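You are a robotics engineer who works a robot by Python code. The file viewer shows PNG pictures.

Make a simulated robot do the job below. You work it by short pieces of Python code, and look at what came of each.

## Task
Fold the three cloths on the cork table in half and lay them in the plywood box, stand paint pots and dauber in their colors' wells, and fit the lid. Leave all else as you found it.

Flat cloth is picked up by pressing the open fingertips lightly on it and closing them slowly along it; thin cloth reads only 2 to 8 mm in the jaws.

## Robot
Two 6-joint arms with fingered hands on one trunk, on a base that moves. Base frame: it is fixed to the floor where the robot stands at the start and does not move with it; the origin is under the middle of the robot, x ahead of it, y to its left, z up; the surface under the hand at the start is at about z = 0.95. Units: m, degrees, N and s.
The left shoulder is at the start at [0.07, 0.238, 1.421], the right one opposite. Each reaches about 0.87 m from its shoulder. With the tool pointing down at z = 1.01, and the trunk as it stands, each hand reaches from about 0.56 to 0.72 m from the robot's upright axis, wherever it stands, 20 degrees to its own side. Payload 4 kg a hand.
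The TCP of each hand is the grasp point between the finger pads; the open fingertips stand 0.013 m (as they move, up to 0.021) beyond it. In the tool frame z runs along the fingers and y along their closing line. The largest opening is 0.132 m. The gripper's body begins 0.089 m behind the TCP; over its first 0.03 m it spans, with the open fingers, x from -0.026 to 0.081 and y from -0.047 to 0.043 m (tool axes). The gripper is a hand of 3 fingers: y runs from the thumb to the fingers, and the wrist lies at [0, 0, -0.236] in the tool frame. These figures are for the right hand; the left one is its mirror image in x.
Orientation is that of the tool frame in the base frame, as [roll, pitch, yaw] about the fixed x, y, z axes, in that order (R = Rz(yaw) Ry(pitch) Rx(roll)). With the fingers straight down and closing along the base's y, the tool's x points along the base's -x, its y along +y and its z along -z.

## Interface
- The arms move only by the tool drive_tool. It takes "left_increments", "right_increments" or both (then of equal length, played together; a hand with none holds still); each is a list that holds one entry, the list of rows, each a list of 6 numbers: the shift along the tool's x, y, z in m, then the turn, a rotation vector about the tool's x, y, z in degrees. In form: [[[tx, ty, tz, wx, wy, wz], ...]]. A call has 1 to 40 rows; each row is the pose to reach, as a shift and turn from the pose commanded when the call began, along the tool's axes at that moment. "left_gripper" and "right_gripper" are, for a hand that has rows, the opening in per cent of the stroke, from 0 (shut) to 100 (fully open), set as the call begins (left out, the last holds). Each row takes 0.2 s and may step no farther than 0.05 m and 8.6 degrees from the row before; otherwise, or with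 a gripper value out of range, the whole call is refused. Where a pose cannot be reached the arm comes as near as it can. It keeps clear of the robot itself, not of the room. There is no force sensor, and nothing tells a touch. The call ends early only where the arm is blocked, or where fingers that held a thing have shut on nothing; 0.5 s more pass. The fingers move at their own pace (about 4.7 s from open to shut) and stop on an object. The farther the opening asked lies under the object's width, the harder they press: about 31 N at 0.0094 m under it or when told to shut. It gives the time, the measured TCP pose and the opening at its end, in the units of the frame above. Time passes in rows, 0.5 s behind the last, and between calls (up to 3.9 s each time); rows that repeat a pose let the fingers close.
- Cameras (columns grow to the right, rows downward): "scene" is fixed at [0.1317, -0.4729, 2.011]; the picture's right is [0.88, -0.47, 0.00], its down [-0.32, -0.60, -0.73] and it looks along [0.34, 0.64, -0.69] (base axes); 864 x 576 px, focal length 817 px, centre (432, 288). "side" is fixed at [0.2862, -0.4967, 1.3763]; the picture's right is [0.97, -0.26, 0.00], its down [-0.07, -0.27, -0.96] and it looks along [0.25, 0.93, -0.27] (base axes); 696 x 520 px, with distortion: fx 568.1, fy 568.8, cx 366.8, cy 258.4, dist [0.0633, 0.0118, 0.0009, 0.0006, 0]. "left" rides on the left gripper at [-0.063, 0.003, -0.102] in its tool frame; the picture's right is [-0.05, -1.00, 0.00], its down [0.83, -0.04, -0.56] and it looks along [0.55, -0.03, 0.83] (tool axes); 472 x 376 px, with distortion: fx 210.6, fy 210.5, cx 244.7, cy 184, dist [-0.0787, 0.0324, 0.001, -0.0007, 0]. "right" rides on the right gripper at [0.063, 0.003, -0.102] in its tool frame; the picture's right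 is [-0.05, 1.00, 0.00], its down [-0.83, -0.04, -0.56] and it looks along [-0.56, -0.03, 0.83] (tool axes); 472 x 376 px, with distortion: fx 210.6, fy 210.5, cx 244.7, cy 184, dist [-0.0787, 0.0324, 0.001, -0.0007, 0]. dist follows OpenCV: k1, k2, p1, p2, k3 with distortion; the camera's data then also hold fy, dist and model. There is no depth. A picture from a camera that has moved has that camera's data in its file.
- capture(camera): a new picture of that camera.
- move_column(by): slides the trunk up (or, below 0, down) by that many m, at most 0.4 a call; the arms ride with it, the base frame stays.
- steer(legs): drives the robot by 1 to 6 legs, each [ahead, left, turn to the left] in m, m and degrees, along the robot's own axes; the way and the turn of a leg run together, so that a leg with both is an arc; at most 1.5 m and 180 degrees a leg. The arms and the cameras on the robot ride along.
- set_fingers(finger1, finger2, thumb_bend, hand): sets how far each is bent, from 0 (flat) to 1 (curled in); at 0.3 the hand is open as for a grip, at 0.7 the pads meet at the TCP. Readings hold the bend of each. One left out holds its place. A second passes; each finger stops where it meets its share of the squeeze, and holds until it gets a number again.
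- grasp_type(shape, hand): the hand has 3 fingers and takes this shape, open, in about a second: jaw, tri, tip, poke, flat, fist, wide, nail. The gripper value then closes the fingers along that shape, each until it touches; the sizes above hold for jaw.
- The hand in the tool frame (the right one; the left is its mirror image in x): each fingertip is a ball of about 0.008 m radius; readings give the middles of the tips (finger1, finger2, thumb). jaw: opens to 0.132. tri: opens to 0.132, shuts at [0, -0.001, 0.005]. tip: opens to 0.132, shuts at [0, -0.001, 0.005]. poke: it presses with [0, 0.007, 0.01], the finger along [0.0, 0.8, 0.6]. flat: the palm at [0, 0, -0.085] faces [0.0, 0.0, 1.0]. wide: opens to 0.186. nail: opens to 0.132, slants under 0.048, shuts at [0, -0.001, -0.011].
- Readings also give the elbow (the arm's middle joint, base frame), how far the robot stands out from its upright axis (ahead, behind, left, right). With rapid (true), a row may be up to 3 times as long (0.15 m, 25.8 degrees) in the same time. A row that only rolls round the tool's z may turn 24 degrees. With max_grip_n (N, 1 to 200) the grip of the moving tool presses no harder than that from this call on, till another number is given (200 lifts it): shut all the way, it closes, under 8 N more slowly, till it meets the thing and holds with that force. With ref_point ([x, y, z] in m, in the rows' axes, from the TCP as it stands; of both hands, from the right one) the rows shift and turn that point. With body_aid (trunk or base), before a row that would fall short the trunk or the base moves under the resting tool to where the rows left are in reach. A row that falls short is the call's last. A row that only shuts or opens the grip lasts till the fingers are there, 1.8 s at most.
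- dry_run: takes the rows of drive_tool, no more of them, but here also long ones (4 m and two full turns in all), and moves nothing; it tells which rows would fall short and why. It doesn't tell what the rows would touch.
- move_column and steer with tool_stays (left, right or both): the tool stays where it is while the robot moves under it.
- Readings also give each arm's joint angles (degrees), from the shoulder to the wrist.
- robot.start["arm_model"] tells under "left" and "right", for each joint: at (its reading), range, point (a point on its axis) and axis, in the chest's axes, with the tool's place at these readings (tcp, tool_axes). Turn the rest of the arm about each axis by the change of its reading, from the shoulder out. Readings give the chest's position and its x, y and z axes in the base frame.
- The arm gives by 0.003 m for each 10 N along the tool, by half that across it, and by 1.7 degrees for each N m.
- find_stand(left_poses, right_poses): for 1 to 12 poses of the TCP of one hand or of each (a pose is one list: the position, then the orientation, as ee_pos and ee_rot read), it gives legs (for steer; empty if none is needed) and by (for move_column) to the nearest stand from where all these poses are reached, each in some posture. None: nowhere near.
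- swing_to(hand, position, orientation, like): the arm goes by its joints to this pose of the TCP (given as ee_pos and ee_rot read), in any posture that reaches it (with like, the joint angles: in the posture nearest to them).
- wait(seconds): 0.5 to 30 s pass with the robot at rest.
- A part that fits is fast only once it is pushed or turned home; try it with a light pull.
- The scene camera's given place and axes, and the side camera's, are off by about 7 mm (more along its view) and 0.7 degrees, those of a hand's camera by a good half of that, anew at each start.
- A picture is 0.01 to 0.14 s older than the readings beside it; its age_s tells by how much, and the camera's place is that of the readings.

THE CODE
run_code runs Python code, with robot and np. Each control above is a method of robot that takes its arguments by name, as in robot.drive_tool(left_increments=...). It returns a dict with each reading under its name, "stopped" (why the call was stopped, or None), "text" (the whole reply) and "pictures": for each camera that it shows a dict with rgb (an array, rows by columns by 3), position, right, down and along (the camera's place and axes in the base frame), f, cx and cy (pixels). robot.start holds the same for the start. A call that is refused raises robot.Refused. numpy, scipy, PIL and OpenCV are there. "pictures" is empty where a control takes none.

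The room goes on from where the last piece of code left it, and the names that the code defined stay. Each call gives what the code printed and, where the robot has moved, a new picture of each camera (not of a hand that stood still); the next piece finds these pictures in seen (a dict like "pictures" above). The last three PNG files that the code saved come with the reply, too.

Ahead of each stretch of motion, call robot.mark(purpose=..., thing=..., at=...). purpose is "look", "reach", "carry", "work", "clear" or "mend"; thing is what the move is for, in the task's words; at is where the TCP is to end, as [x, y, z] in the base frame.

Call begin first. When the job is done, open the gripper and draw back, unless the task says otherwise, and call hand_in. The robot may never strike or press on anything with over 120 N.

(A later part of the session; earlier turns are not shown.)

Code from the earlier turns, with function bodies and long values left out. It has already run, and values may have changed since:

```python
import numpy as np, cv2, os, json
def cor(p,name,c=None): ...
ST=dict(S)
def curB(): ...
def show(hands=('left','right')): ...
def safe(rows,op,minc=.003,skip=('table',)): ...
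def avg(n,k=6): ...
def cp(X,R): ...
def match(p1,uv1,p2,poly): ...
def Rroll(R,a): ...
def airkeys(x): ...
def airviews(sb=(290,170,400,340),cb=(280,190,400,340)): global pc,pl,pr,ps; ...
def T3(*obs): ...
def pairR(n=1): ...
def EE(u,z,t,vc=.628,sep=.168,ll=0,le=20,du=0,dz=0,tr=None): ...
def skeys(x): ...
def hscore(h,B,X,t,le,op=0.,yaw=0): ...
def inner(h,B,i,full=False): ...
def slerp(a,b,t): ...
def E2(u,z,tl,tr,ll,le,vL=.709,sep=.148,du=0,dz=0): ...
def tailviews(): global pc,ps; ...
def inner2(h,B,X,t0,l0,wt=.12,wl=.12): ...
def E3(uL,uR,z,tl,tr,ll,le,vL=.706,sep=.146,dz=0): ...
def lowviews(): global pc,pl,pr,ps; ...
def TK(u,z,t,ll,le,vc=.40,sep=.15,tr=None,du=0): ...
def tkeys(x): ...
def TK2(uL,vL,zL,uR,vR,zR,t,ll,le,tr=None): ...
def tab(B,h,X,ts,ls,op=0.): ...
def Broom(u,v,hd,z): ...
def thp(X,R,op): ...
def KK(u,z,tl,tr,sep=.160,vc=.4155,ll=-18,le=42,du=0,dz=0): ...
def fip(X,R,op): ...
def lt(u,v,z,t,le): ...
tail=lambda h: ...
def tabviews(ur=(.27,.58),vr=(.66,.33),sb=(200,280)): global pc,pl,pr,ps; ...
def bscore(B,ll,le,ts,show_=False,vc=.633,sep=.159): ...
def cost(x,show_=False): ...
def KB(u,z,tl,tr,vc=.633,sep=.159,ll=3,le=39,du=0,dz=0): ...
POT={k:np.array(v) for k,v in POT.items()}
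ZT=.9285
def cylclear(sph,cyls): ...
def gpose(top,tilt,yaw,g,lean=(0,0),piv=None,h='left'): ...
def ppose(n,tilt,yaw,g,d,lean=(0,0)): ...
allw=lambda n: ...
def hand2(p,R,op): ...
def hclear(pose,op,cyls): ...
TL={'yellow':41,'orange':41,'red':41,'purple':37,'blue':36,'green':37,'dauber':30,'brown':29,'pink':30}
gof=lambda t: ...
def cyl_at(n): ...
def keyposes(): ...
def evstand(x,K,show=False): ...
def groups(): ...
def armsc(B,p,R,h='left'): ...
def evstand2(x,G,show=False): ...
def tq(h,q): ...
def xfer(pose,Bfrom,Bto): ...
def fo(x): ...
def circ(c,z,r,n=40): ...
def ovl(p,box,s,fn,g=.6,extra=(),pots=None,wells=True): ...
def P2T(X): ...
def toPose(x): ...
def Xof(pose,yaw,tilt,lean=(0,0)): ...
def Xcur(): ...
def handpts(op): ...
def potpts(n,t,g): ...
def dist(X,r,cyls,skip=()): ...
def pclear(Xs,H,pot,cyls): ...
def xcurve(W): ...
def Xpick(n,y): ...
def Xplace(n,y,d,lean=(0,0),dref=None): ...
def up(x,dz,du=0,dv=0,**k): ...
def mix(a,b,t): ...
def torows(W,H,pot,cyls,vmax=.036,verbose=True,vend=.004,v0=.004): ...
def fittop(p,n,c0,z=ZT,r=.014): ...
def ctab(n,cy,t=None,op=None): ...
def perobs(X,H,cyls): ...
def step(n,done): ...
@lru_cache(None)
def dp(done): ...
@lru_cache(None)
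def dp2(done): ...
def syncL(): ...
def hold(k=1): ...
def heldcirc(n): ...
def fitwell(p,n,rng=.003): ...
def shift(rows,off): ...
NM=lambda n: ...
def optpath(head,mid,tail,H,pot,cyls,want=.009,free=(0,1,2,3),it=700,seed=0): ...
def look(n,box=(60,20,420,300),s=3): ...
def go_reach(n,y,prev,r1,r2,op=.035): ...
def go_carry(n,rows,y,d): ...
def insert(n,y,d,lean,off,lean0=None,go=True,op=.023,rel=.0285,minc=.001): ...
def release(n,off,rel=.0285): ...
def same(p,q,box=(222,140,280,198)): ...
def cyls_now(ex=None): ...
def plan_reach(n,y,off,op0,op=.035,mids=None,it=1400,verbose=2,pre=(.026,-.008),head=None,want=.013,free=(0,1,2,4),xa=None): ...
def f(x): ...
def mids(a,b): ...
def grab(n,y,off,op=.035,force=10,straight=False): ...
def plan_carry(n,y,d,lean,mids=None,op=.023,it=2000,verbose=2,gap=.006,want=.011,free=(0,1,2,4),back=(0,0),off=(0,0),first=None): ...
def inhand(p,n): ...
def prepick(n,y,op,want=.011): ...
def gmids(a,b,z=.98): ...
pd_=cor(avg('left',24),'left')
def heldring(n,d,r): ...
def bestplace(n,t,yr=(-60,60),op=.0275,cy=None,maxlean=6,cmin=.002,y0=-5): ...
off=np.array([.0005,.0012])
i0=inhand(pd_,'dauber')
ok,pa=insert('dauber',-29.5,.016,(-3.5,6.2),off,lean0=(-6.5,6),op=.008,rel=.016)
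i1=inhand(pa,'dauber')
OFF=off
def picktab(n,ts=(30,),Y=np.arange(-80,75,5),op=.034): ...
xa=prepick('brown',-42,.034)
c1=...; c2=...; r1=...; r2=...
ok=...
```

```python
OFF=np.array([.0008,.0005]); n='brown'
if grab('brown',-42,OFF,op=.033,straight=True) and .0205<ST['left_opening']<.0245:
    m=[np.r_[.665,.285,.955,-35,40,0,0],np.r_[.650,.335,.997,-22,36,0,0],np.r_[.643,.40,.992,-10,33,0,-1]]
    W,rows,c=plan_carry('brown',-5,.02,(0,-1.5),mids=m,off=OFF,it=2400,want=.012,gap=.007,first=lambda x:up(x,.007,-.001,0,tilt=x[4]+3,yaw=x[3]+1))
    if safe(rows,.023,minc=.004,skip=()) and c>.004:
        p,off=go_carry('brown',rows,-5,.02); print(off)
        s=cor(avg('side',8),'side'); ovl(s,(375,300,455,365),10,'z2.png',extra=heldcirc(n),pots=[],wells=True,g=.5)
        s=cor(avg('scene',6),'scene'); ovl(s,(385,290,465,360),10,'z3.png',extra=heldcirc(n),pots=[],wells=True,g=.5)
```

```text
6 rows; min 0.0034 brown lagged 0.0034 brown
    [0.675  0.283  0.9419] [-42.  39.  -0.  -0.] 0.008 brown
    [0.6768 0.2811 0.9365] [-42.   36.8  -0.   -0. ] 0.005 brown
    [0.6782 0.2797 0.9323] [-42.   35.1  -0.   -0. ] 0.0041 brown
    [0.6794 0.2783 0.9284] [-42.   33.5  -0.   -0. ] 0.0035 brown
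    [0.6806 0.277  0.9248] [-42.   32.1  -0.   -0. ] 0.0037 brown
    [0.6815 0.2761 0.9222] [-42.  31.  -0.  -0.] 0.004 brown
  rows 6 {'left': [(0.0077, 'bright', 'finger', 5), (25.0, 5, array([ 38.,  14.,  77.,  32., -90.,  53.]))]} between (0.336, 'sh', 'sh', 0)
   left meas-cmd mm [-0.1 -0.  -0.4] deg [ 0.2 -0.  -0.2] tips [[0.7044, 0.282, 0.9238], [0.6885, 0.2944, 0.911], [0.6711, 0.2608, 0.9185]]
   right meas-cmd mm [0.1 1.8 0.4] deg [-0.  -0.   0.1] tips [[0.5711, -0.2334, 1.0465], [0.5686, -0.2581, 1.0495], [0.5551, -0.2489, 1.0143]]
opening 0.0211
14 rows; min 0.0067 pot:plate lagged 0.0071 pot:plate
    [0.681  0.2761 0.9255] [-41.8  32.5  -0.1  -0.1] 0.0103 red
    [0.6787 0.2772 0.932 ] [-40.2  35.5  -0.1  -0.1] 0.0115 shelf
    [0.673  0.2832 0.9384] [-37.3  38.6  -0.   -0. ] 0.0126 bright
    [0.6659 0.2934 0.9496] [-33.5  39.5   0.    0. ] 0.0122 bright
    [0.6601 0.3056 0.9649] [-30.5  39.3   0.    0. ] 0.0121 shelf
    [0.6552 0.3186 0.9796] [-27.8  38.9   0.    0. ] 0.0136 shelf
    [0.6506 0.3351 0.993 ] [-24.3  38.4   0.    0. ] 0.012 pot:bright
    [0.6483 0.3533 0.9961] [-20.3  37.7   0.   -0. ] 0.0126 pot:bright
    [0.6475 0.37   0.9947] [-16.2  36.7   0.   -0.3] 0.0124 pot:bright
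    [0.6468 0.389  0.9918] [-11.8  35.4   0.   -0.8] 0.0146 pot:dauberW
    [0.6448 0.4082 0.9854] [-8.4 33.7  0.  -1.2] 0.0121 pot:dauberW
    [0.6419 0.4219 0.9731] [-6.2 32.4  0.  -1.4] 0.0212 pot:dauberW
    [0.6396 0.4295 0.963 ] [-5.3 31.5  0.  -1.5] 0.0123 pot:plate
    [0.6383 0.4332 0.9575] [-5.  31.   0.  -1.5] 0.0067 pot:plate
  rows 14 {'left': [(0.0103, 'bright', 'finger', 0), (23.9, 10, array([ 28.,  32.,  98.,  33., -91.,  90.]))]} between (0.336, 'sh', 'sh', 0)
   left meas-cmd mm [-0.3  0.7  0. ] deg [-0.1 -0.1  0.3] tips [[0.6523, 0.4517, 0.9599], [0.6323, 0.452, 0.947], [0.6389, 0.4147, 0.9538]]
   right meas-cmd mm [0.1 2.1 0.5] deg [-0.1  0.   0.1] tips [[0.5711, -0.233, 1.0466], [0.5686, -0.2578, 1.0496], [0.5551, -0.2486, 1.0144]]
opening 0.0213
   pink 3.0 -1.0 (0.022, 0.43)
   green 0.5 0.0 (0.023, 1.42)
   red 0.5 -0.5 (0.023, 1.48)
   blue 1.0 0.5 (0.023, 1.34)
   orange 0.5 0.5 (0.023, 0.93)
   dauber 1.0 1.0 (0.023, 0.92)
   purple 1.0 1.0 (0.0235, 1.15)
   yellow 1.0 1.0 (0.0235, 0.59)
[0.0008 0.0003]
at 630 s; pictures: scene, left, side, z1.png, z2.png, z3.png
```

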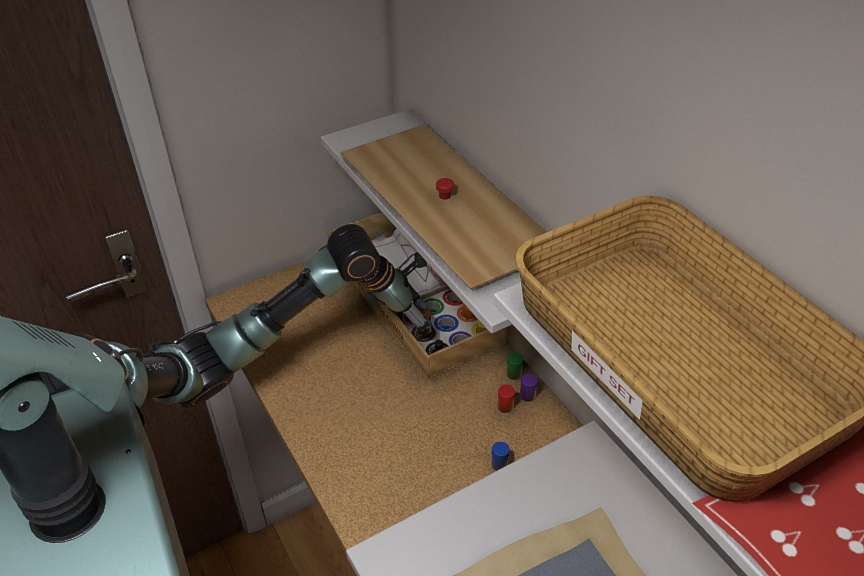

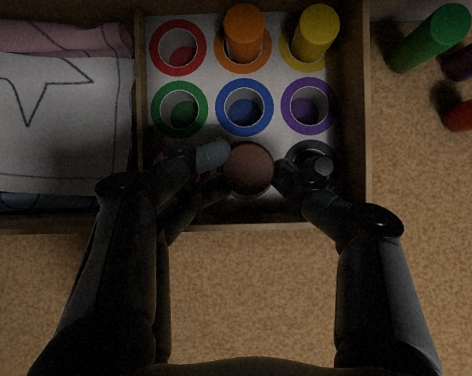

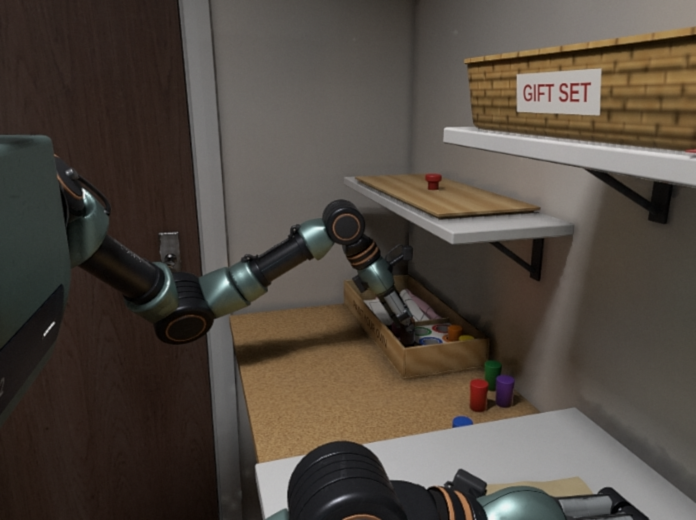

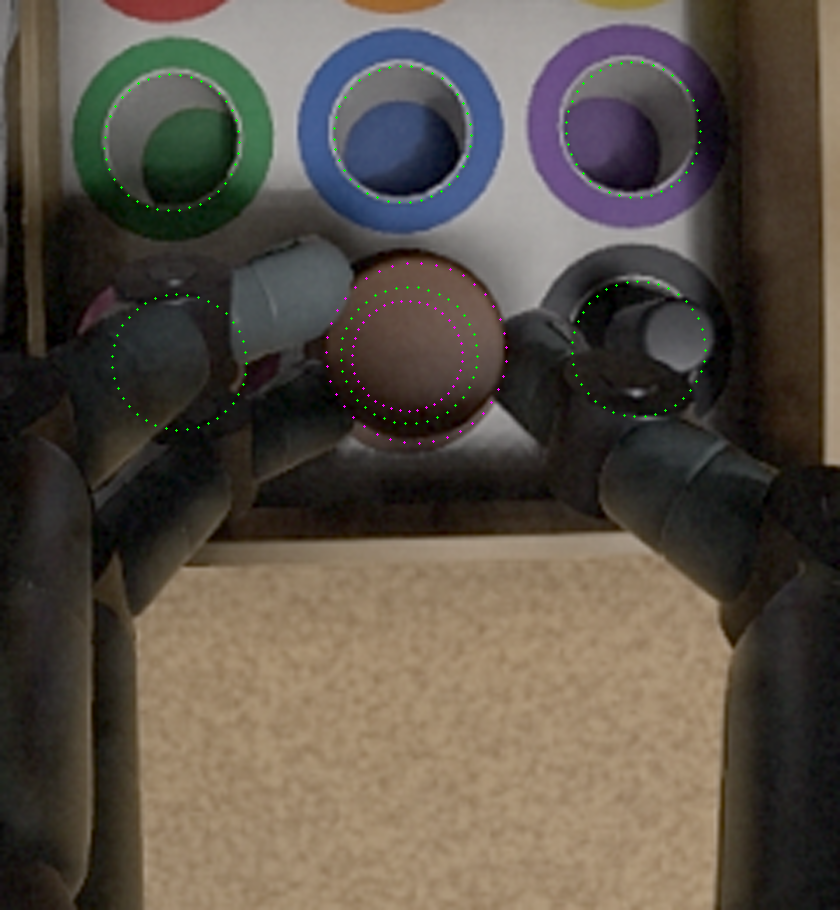

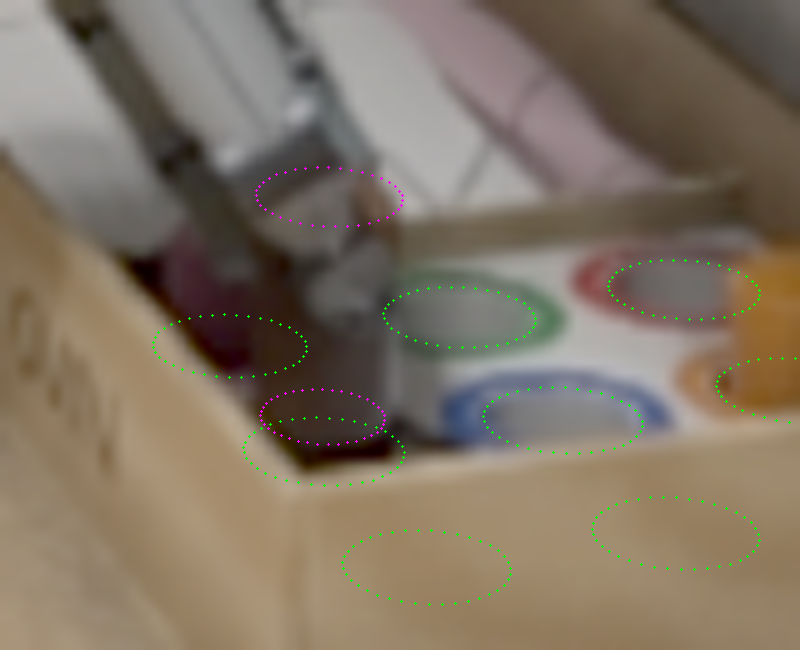

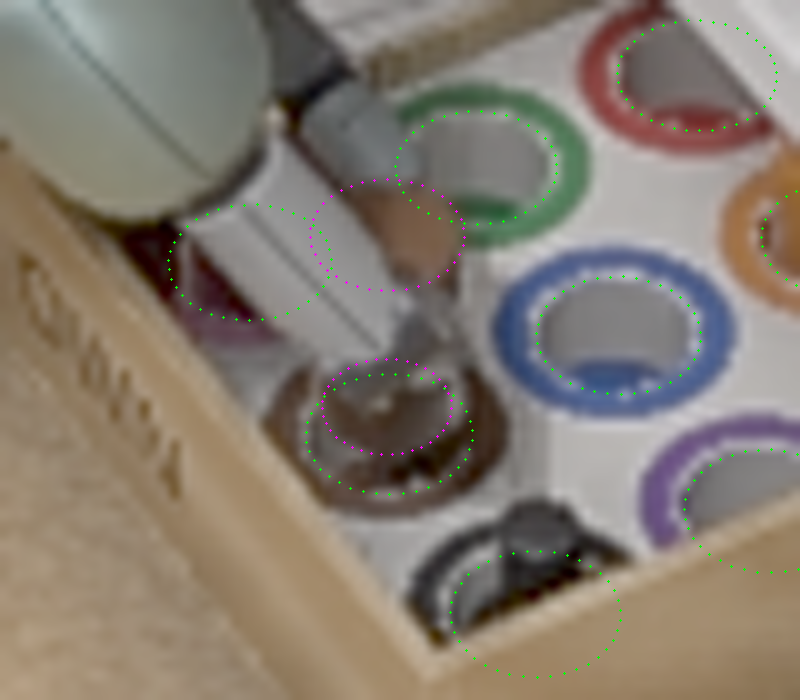

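```python
off=np.array([.0005,.0002]); i0=inhand(p,'brown')
ok,pa=insert('brown',-5,.019,(.5,-2.2),off,op=.022,rel=.0275); i1=inhand(pa,'brown'); print(ok,i0,i1)
if ok and np.abs(i0-i1).max()<2.1: release('brown',off,rel=.0275)
OFF=off
picktab('red',(41,)); picktab('purple',(37,41,)); picktab('green',(37,41)); picktab('blue',(37,41))
print(bestplace('red',41,maxlean=5,y0=20))
```

```text
4 rows; min 0.0033 plate lagged 0.0036 plate
    [0.6387 0.4327 0.953 ] [-5.  31.   0.5 -2.2] 0.0137 pinkW
    [0.6387 0.433  0.9446] [-5.  31.   0.5 -2.2] 0.0098 bfront
    [0.6386 0.4332 0.9364] [-5.  31.   0.5 -2.2] 0.0061 bfront
    [0.6386 0.4332 0.9315] [-5.  31.   0.5 -2.2] 0.0033 plate
open (array([0.0024]), ['pinkW'])
  rows 4 {'left': [(0.0022, 'plate', 'tip', 3), (25.1, 0, array([ 26.,  32.,  94.,  30., -90.,  91.]))]} between (0.336, 'sh', 'sh', 0)
dev [-0.6 -0.7  0. ] opening 0.0213
True [-1.5 -1. ] [-1. -1.]
opening 0.026
red 41 -50:3pu -45:4pu -40:6pu -35:8pu -30:10pu -25:12pu -20:14pu -15:17pu -10:19ta -5:19ta 0:19ta 5:19ta 10:19ta
purple 37 -10:3gr -5:3gr 0:3gr 5:4gr 10:4gr 15:5gr 20:5re
purple 41 -10:3gr -5:3gr 0:3gr 5:4gr 10:5gr 15:6gr 20:5re
green 37 40:5pu 45:8pu 50:7ba 55:2ba
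green 41 40:3pu 45:6pu 50:8ba 55:4ba
blue 37 -80:20ta -75:20ta -70:20ta -65:20ta -60:20ta -55:20ta -50:20ta -45:18wh -40:15wh -35:11wh
blue 41 -80:19ta -75:19ta -70:19ta -65:19ta -60:19ta -55:19ta -50:19ta -45:19ta -40:16wh -35:12wh
[46.906   0.2345  0.0029  0.0162]
at 632 s; pictures: scene, left, side, z1.png, z2.png
```

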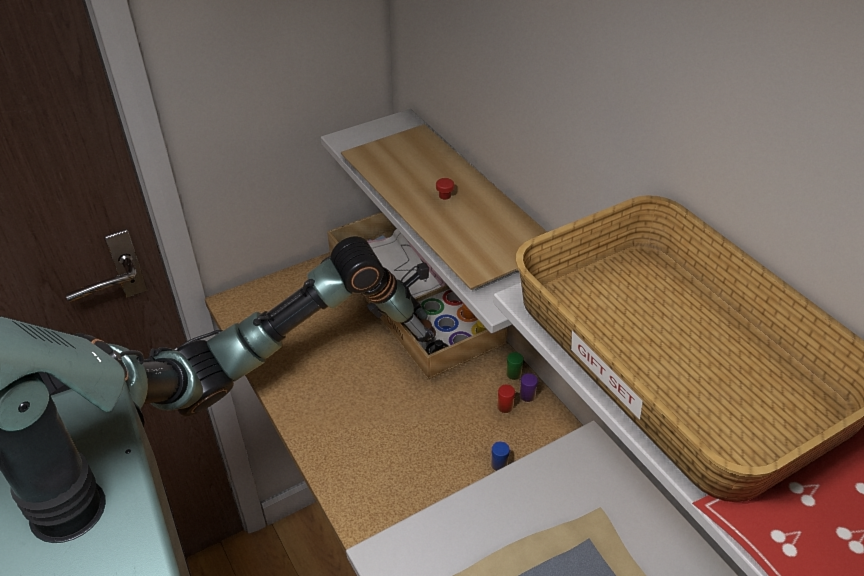

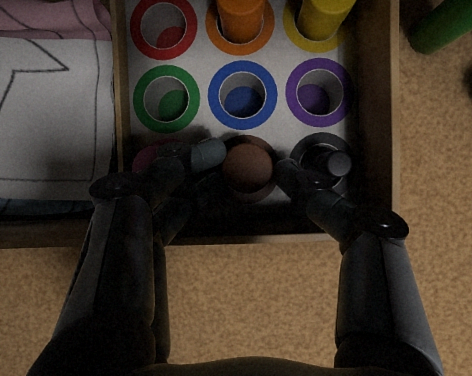

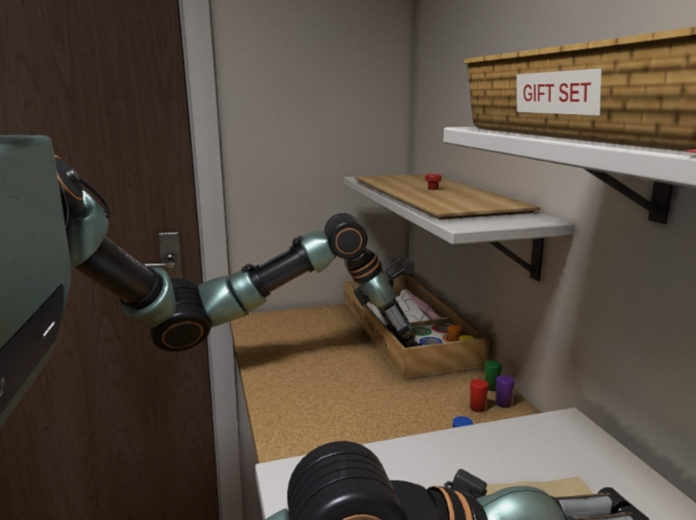

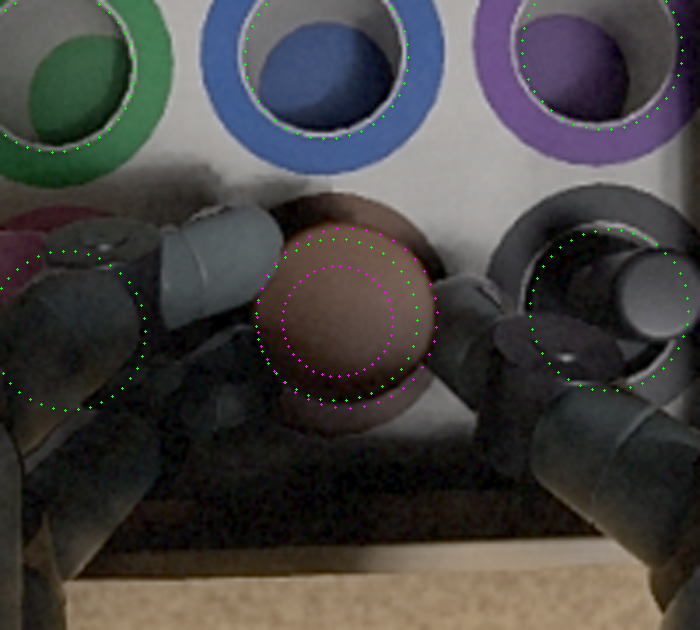

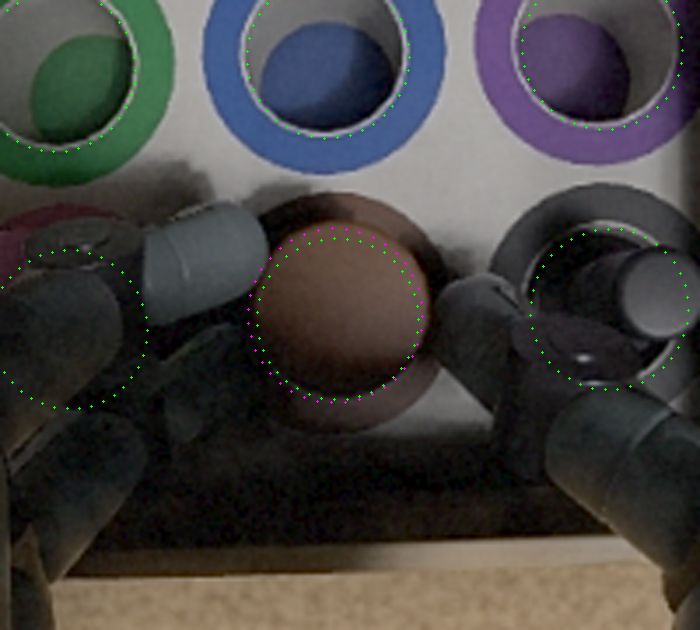

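```python
for yr in ((-20,10),(10,25),(25,35),(35,50)):
    x=bestplace('red',41,yr=yr,maxlean=5,y0=20); print(x,pclear(np.array([Xplace('red',x[0],d,(x[1],x[2]),x[3]) for d in(-.007,-.003,.005,x[3])]),handpts(.0275),None,cyls_now('red')),armsc(curB(),*toPose(Xplace('red',x[0],x[3],(x[1],x[2])))))
xa=prepick('red',2,.035)
r1,c1,r2,c2=plan_reach('red',2,OFF,.0265,op=.035,head=lambda x:up(x,.034,-.003,-.003,tilt=x[4]+2),xa=xa,mids=lambda a,b:gmids(a,b,.976),verbose=2,want=.013)
ok=safe({'left':r1['left']+r2['left']},.027,minc=.001,skip=())
if ok and c1>-.002 and c2>.007: p=go_reach('red',2,'brown',r1,r2,op=.035); show()
```

```text
[ 9.994   1.156  -1.6802  0.0082] (array([-0.0011,  0.0029,  0.0039,  0.002 ]), ['shelf', 'shelf', 'orangeW', 'bdiv']) (23.95, array([ 37.8738,  25.6237,  70.3922,  15.862 , -70.0087,  95.0347]), (0.0479, 'shelf', 'fore'))
[24.9701  0.3352  0.644   0.0119] (array([-0.0002,  0.0038,  0.0057,  0.002 ]), ['shelf', 'shelf', 'bdiv', 'bdiv']) (24.049999999999997, array([ 39.0348,  21.3375,  69.6132,   3.1198, -71.8823, 111.7743]), (0.0481, 'shelf', 'fore'))
[34.857  -0.6477  2.9315  0.0152] (array([-0.002 ,  0.002 ,  0.0066,  0.002 ]), ['shelf', 'shelf', 'bdiv', 'orangeW']) (23.3, array([ 40.8424,  18.89  ,  67.0688,  -3.643 , -73.3929, 122.4411]), (0.0466, 'shelf', 'fore'))
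[46.3444  0.8802  0.1812  0.0164] (array([-0.0006,  0.0034,  0.0026,  0.002 ]), ['shelf', 'shelf', 'bback', 'bback']) (np.float64(20.430656525416865), array([ 46.1861,  13.7089,  58.8613, -17.8631, -76.1127, 132.9924]), (0.0444, 'shelf', 'fore'))
prepick [-0.0115  0.001   0.025   1.1787] [0.0045 0.0042 0.0042 0.0049 0.005  0.0056 0.007  0.0089 0.0112]
5 rows; min -0.0011 brownW lagged -0.0011 brownW
    [0.6363 0.4339 0.937 ] [-5.2 30.3 -0.2 -2.2] -0.0004 brownW
    [0.6348 0.4347 0.9428] [-5.2 30.4 -0.2 -2.2] 0.0005 brownW
    [0.6336 0.4351 0.9487] [-5.2 30.6 -0.2 -2.2] 0.0028 brownW
    [0.6331 0.4349 0.9582] [-5.2 31.1 -0.2 -2.2] 0.0085 brownW
    [0.6348 0.4298 0.9658] [-5.2 32.2 -0.2 -2.2] 0.0122 brownW
10 rows; min 0.0112 red lagged 0.0111 red
    [0.6366 0.4179 0.9688] [-4.8 32.9 -0.2 -2.1] 0.0143 brownW
    [0.6398 0.3968 0.9728] [-4.2 34.  -0.2 -1.9] 0.018 brownW
    [0.6442 0.3674 0.9756] [-3.3 35.4 -0.1 -1.6] 0.0208 dauberW
    [0.6483 0.3396 0.9756] [-2.4 36.8 -0.1 -1.4] 0.0159 bright
    [0.6513 0.3173 0.9737] [-1.8 37.8 -0.1 -1.2] 0.0136 bright
    [0.655  0.2907 0.97  ] [-1.  39.  -0.1 -0.9] 0.0298 bright
    [0.6597 0.265  0.9646] [-0.  40.2 -0.1 -0.6] 0.0257 red
    [0.6647 0.247  0.9571] [ 0.9 41.2 -0.  -0.3] 0.0177 red
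    [0.6687 0.2363 0.9496] [ 1.6 41.8 -0.  -0.1] 0.0126 red
    [0.671  0.2314 0.945 ] [ 2.  42.2  0.   0. ] 0.0112 red
  rows 15 {'left': [(0.0048, 'bfront', 'finger', 0), (5.8, 14, array([ 25.,  -7.,  98., -11., -81.,  95.]))]} between (0.3271, 'wrist', 'cam', 14)
   left meas-cmd mm [ 0.5 -0.9  0.3] deg [-0.1  0.2  0. ] tips [[0.683, 0.2571, 0.9496], [0.6654, 0.256, 0.9323], [0.675, 0.2044, 0.9427]]
   right meas-cmd mm [-0.1  1.3  0.4] deg [-0.  -0.   0.1] tips [[0.5709, -0.2339, 1.0465], [0.5683, -0.2586, 1.0495], [0.5549, -0.2494, 1.0143]]
   green [ 0.5 -1.5] 0.81
   red [ 1.5 -0.5] 0.97
   purple [ 0.5 -0.5] 0.87
   blue [-3.  4.] 0.41
t 636.0 stopped None base [-0.0184, 0.0629, -2.5] chest [-0.0183  0.064  -2.2006  1.2496]
  left room [0.6715 0.2305 0.9453] z-axis [ 0.669  0.023 -0.743] y-axis [-0.035  0.999 -0.001] open 0.0343 q [ 25.5  -6.5  97.6 -10.7 -81.   94.8] tips [[-0.0121, 0.0262, 0.0051], [0.0126, 0.0257, 0.0061], [-0.0001, -0.0262, 0.0037]]
  right room [ 0.5585 -0.2472  1.0333] z-axis [ 0.923 -0.113 -0.368] y-axis [0.376 0.063 0.924] open 0.0211 q [  4.1   6.7 127.7   0.7 -63.3   0.4] tips [[0.0129, 0.0177, 0.005], [-0.0121, 0.0179, 0.0044], [-0.0005, -0.0191, 0.0039]]
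at 636 s; pictures: scene, left, side, z1.png
```

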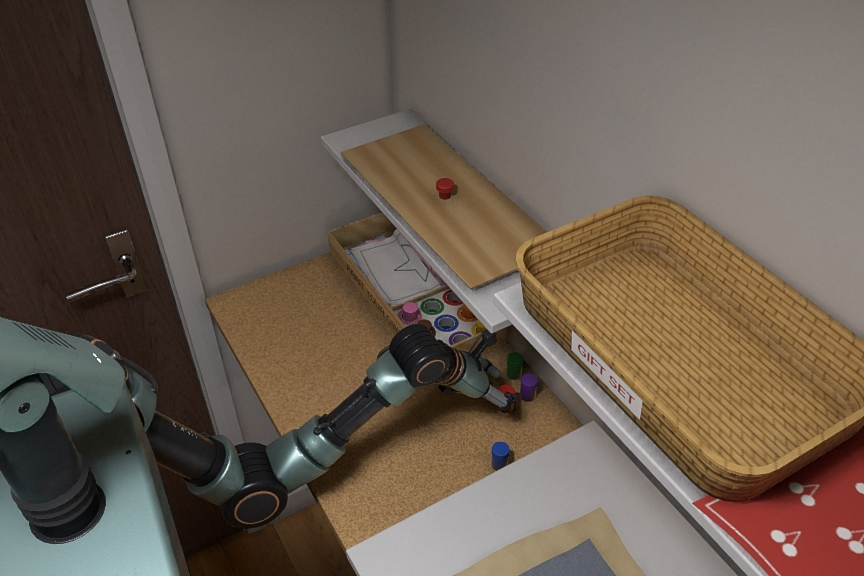

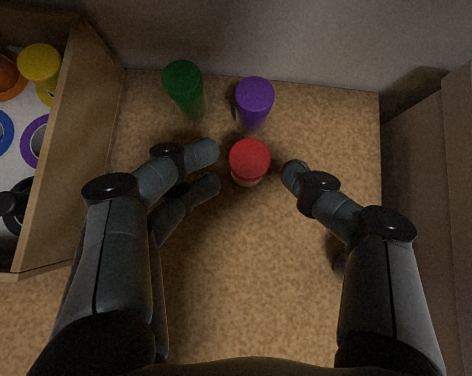

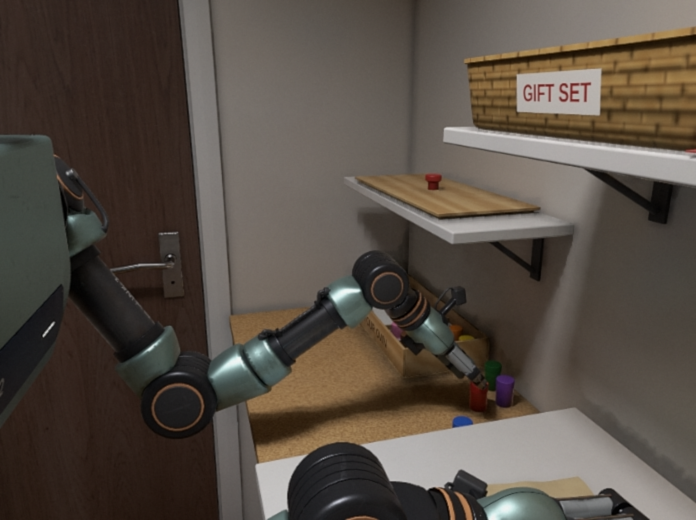

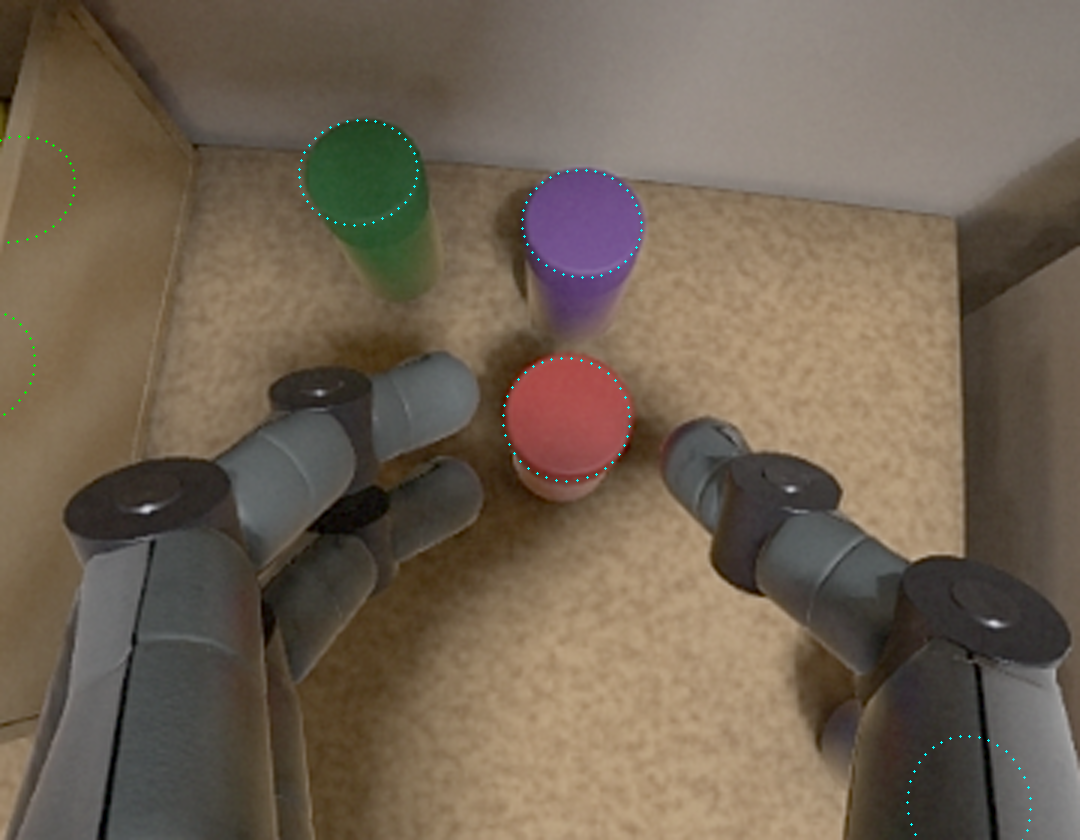

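```python
OFF=np.array([.0012,-.0007]); n='red'
if grab('red',2,OFF,op=.0343,straight=True) and .0205<ST['left_opening']<.0245:
    m=[np.r_[.683,.265,.965,6,43,0,0],np.r_[.688,.35,.995,15,45,-1,0],np.r_[.692,.43,.97,26,43,-3,0],np.r_[.705,.474,.958,33,41,-4,0]]
    W,rows,c=plan_carry('red',36,.015,(-5,-1),mids=m,off=OFF,it=2600,want=.011,gap=.006,back=(-.008,-.001))
    ok=safe(rows,.023,minc=.004,skip=())
    if ok and c>.004:
        p,off=go_carry('red',rows,36,.015); print(off)
```

```text
4 rows; min 0.0037 red lagged 0.0037 red
    [0.6732 0.231  0.9393] [ 2.  41.8 -0.   0.1] 0.0073 red
    [0.6771 0.2307 0.9311] [ 2.  41.4 -0.   0. ] 0.0047 red
    [0.6804 0.2305 0.9243] [ 2.  41.2 -0.   0. ] 0.0038 red
    [0.6825 0.2304 0.92  ] [ 2. 41. -0.  0.] 0.0041 red
  rows 4 {'left': [(0.0176, 'table', 'tip', 3), (6.2, 0, array([ 25.,  -6.,  96., -11., -80.,  95.]))]} between (0.3263, 'wrist', 'cam', 3)
   left meas-cmd mm [-0.1  0.2  0.1] deg [-0.1 -0.3  0. ] tips [[0.6954, 0.25, 0.9244], [0.6775, 0.2475, 0.9086], [0.6877, 0.2097, 0.9166]]
   right meas-cmd mm [-0.   1.3  0.3] deg [-0.  -0.   0.1] tips [[0.571, -0.2339, 1.0464], [0.5684, -0.2586, 1.0494], [0.555, -0.2494, 1.0142]]
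opening 0.0218
15 rows; min 0.0049 pot:plate lagged 0.005 pot:plate
    [0.6823 0.2306 0.9283] [ 2.  41.3 -0.   0.1] 0.0203 pot:purple
    [0.6824 0.2391 0.943 ] [ 3.2 41.6 -0.   0. ] 0.022 pot:purple
    [0.6827 0.2585 0.9605] [ 5.7 42.4 -0.   0. ] 0.0286 pot:purple
    [0.6833 0.2872 0.9759] [ 8.6 43.4 -0.2  0. ] 0.0238 shelf
    [0.6839 0.3132 0.9855] [11.  44.2 -0.4  0. ] 0.0224 shelf
    [0.6846 0.3341 0.9908] [13.  44.7 -0.7  0. ] 0.0111 pot:bright
    [0.6854 0.3528 0.9927] [15.  44.9 -1.   0. ] 0.0116 pot:bright
    [0.6866 0.3715 0.9909] [17.3 44.8 -1.4  0. ] 0.0115 pot:bright
    [0.6888 0.3941 0.9852] [20.3 44.6 -1.9  0. ] 0.0167 shelf
    [0.6922 0.4181 0.977 ] [23.9 44.2 -2.6  0. ] 0.0155 shelf
    [0.6971 0.4388 0.9699] [27.5 43.7 -3.2  0. ] 0.0119 pot:orangeW
    [0.7048 0.4548 0.9638] [30.7 43.  -3.6  0. ] 0.0108 shelf
    [0.7138 0.4688 0.9586] [33.4 42.2 -4.1 -0. ] 0.0095 pot:plate
    [0.7219 0.4787 0.9553] [35.2 41.5 -4.6 -0.5] 0.0063 pot:plate
    [0.7269 0.4833 0.9539] [36. 41. -5. -1.] 0.0049 pot:plate
  rows 15 {'left': [(0.0165, 'bdiv', 'tip', 14), (6.9, 0, array([ 26.,  -6.,  93., -10., -78.,  96.]))]} between (0.3272, 'wrist', 'cam', 0)
   left meas-cmd mm [0.1 1.1 0.1] deg [0.3 0.1 0.1] tips [[0.7254, 0.5073, 0.9585], [0.7138, 0.4962, 0.9404], [0.742, 0.4701, 0.9515]]
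   right meas-cmd mm [0.1 2.  0.5] deg [-0.  -0.   0.1] tips [[0.5711, -0.2332, 1.0466], [0.5686, -0.2579, 1.0496], [0.5551, -0.2487, 1.0144]]
opening 0.0208
   pink 2.0 -0.5 (0.0225, 0.49)
   green 1.5 -0.5 (0.023, 0.99)
   brown 1.0 0.0 (0.0235, 1.0)
   blue 1.0 0.0 (0.0235, 1.25)
   orange 1.0 0.0 (0.023, 0.6)
   purple 1.0 0.5 (0.0235, 0.83)
   yellow 0.5 3.0 (0.022, 0.42)
[0.001 0.   ]
at 642 s; pictures: scene, left, side, z1.png
```

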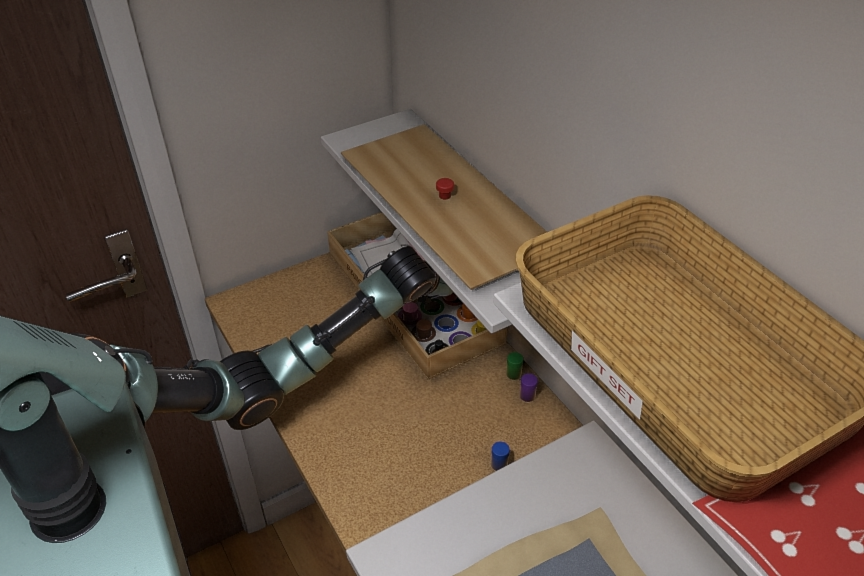

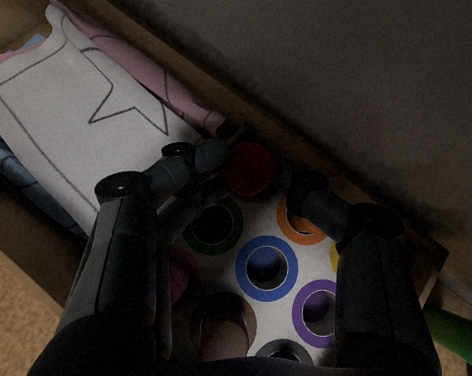

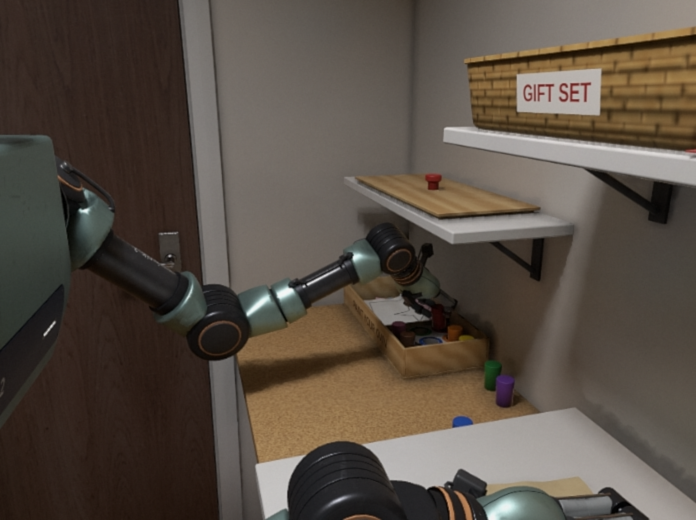

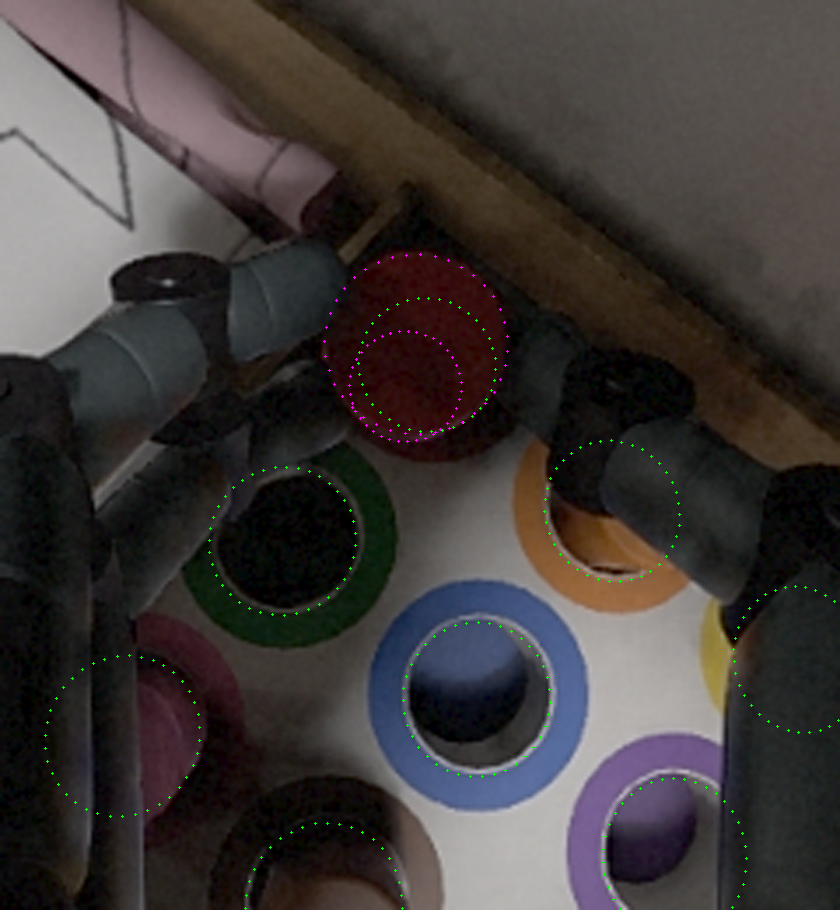

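```python
pr_=cor(avg('left',30),'left'); n='red'; show()
ovl(pr_,(205,130,295,215),10,'z1.png',extra=heldcirc(n),pots=[],g=.33,wells=False)
s=cor(avg('side',30),'side'); ovl(s,(410,285,470,345),14,'z2.png',extra=heldcirc(n),pots=[],wells=False,g=.4)
ovl(s,(410,285,470,345),14,'z3.png',extra=[],pots=[],wells=False,g=.4)
```

```text
t 642.1 stopped None base [-0.0184, 0.0629, -2.5] chest [-0.0178  0.0647 -2.2006  1.2495]
  left room [0.727  0.4844 0.954 ] z-axis [ 0.593  0.402 -0.698] y-axis [-0.587  0.809 -0.033] open 0.0208 q [ 36.4  18.4  76.2  -8.6 -74.1 125. ] tips [[-0.0122, 0.0193, 0.0051], [0.012, 0.0178, 0.0064], [-0.0003, -0.0203, 0.0049]]
  right room [ 0.5588 -0.2465  1.0334] z-axis [ 0.923 -0.113 -0.368] y-axis [0.376 0.063 0.924] open 0.0211 q [  4.1   6.7 127.7   0.7 -63.4   0.4] tips [[0.0129, 0.0177, 0.005], [-0.0121, 0.0179, 0.0044], [-0.0005, -0.0191, 0.0039]]
at 642 s; pictures: z1.png, z2.png, z3.png
```

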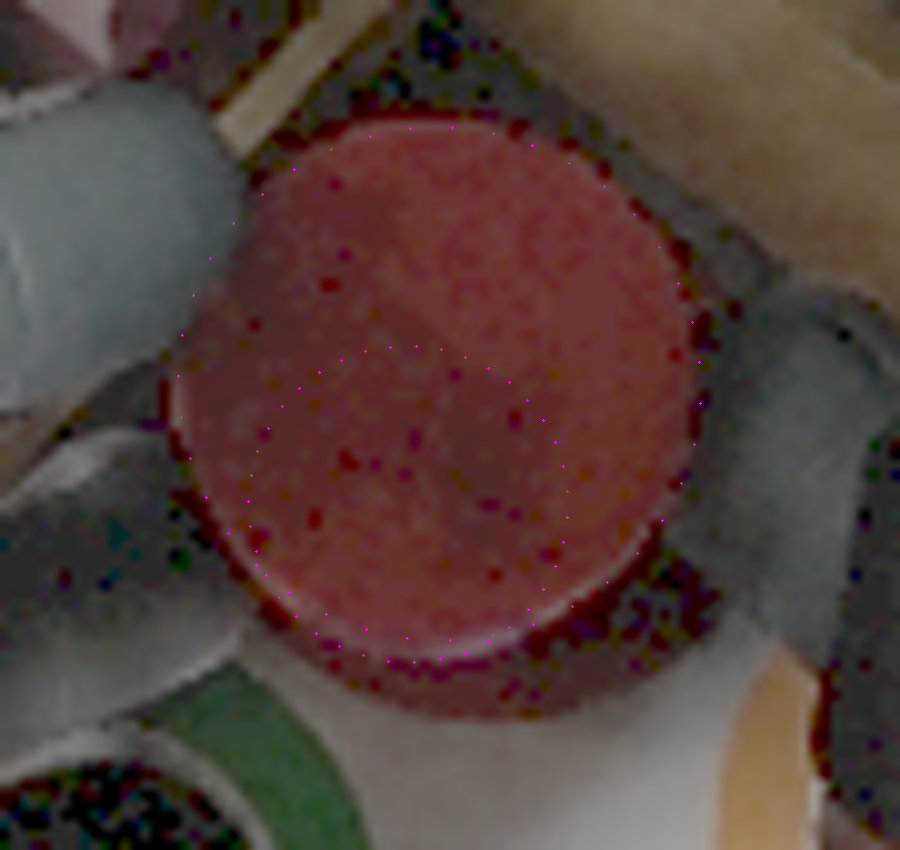

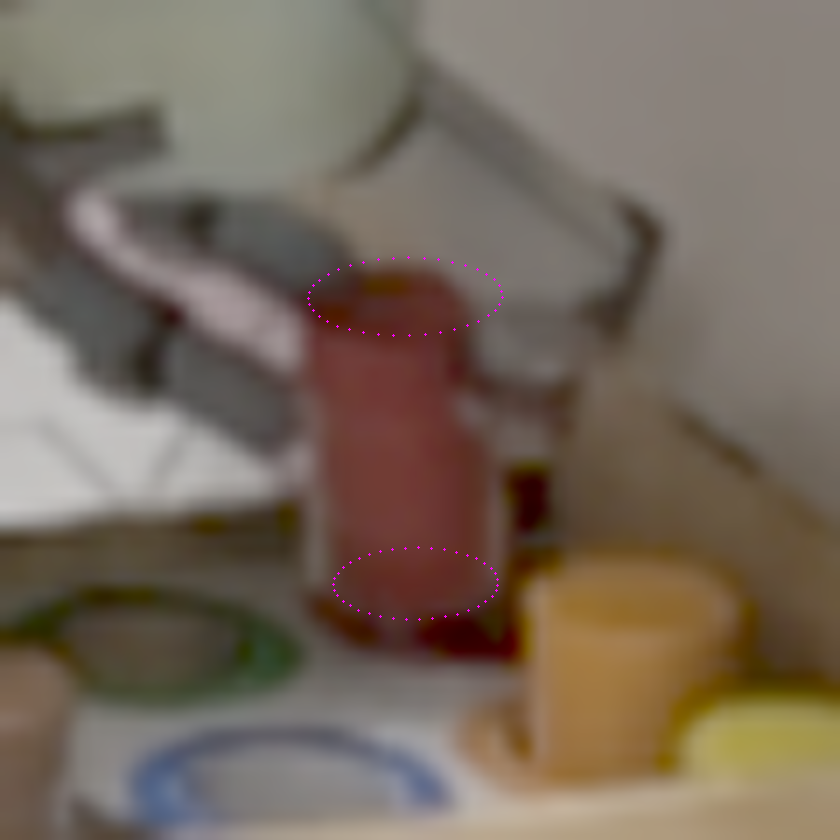

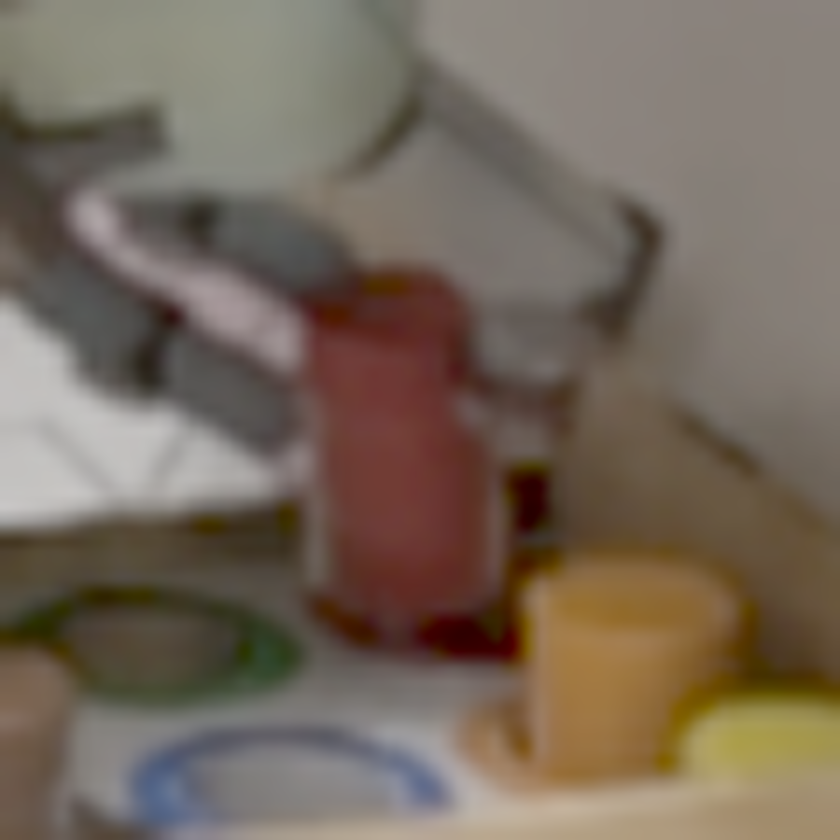

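```python
off=np.array([.0012,-.0003]); i0=inhand(pr_,'red')
ok,pa=insert('red',36,.0148,(-.6,2.5),off,lean0=(-4.5,-.5),op=.022,rel=.0275); i1=inhand(pa,'red'); print(ok,i0,i1)
if ok and np.abs(i0-i1).max()<2.1: release('red',off,rel=.0275)
OFF=off
picktab('purple',(37,41,)); picktab('green',(37,41))
```

```text
4 rows; min 0.0025 orangeW lagged 0.0028 orangeW
    [0.7337 0.4847 0.9524] [36.  41.6 -4.2 -0.3] 0.0139 bback
    [0.7368 0.4853 0.9461] [36.  41.  -3.3  0.4] 0.0098 bback
    [0.7378 0.486  0.9391] [36.  41.  -1.7  1.7] 0.0071 orangeW
    [0.7384 0.4864 0.9336] [36.  41.  -0.6  2.5] 0.0025 orangeW
open (array([0.0022]), ['orangeW'])
  rows 4 {'left': [(0.0016, 'plate', 'tip', 3), (34.1, 0, array([ 38.,  18.,  73.,  -9., -73., 125.]))]} between (0.336, 'sh', 'sh', 0)
dev [ 0.9 -0.4  0.5] opening 0.0208
True [ 0.  -0.5] [-0.5 -1. ]
opening 0.0263
purple 37 -10:3gr -5:3gr 0:3gr 5:4gr 10:4gr 15:5gr 20:6gr 25:7gr 30:8gr 35:10gr 40:11gr 45:13gr 50:15gr 55:10ba
purple 41 -10:3gr -5:3gr 0:3gr 5:4gr 10:5gr 15:6gr 20:7gr 25:8gr 30:9gr 35:10gr 40:12gr 45:14gr 50:16gr 55:12ba
green 37 40:5pu 45:8pu 50:7ba 55:2ba
green 41 40:3pu 45:6pu 50:8ba 55:4ba
at 644 s; pictures: scene, left, side, z1.png, z2.png
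```

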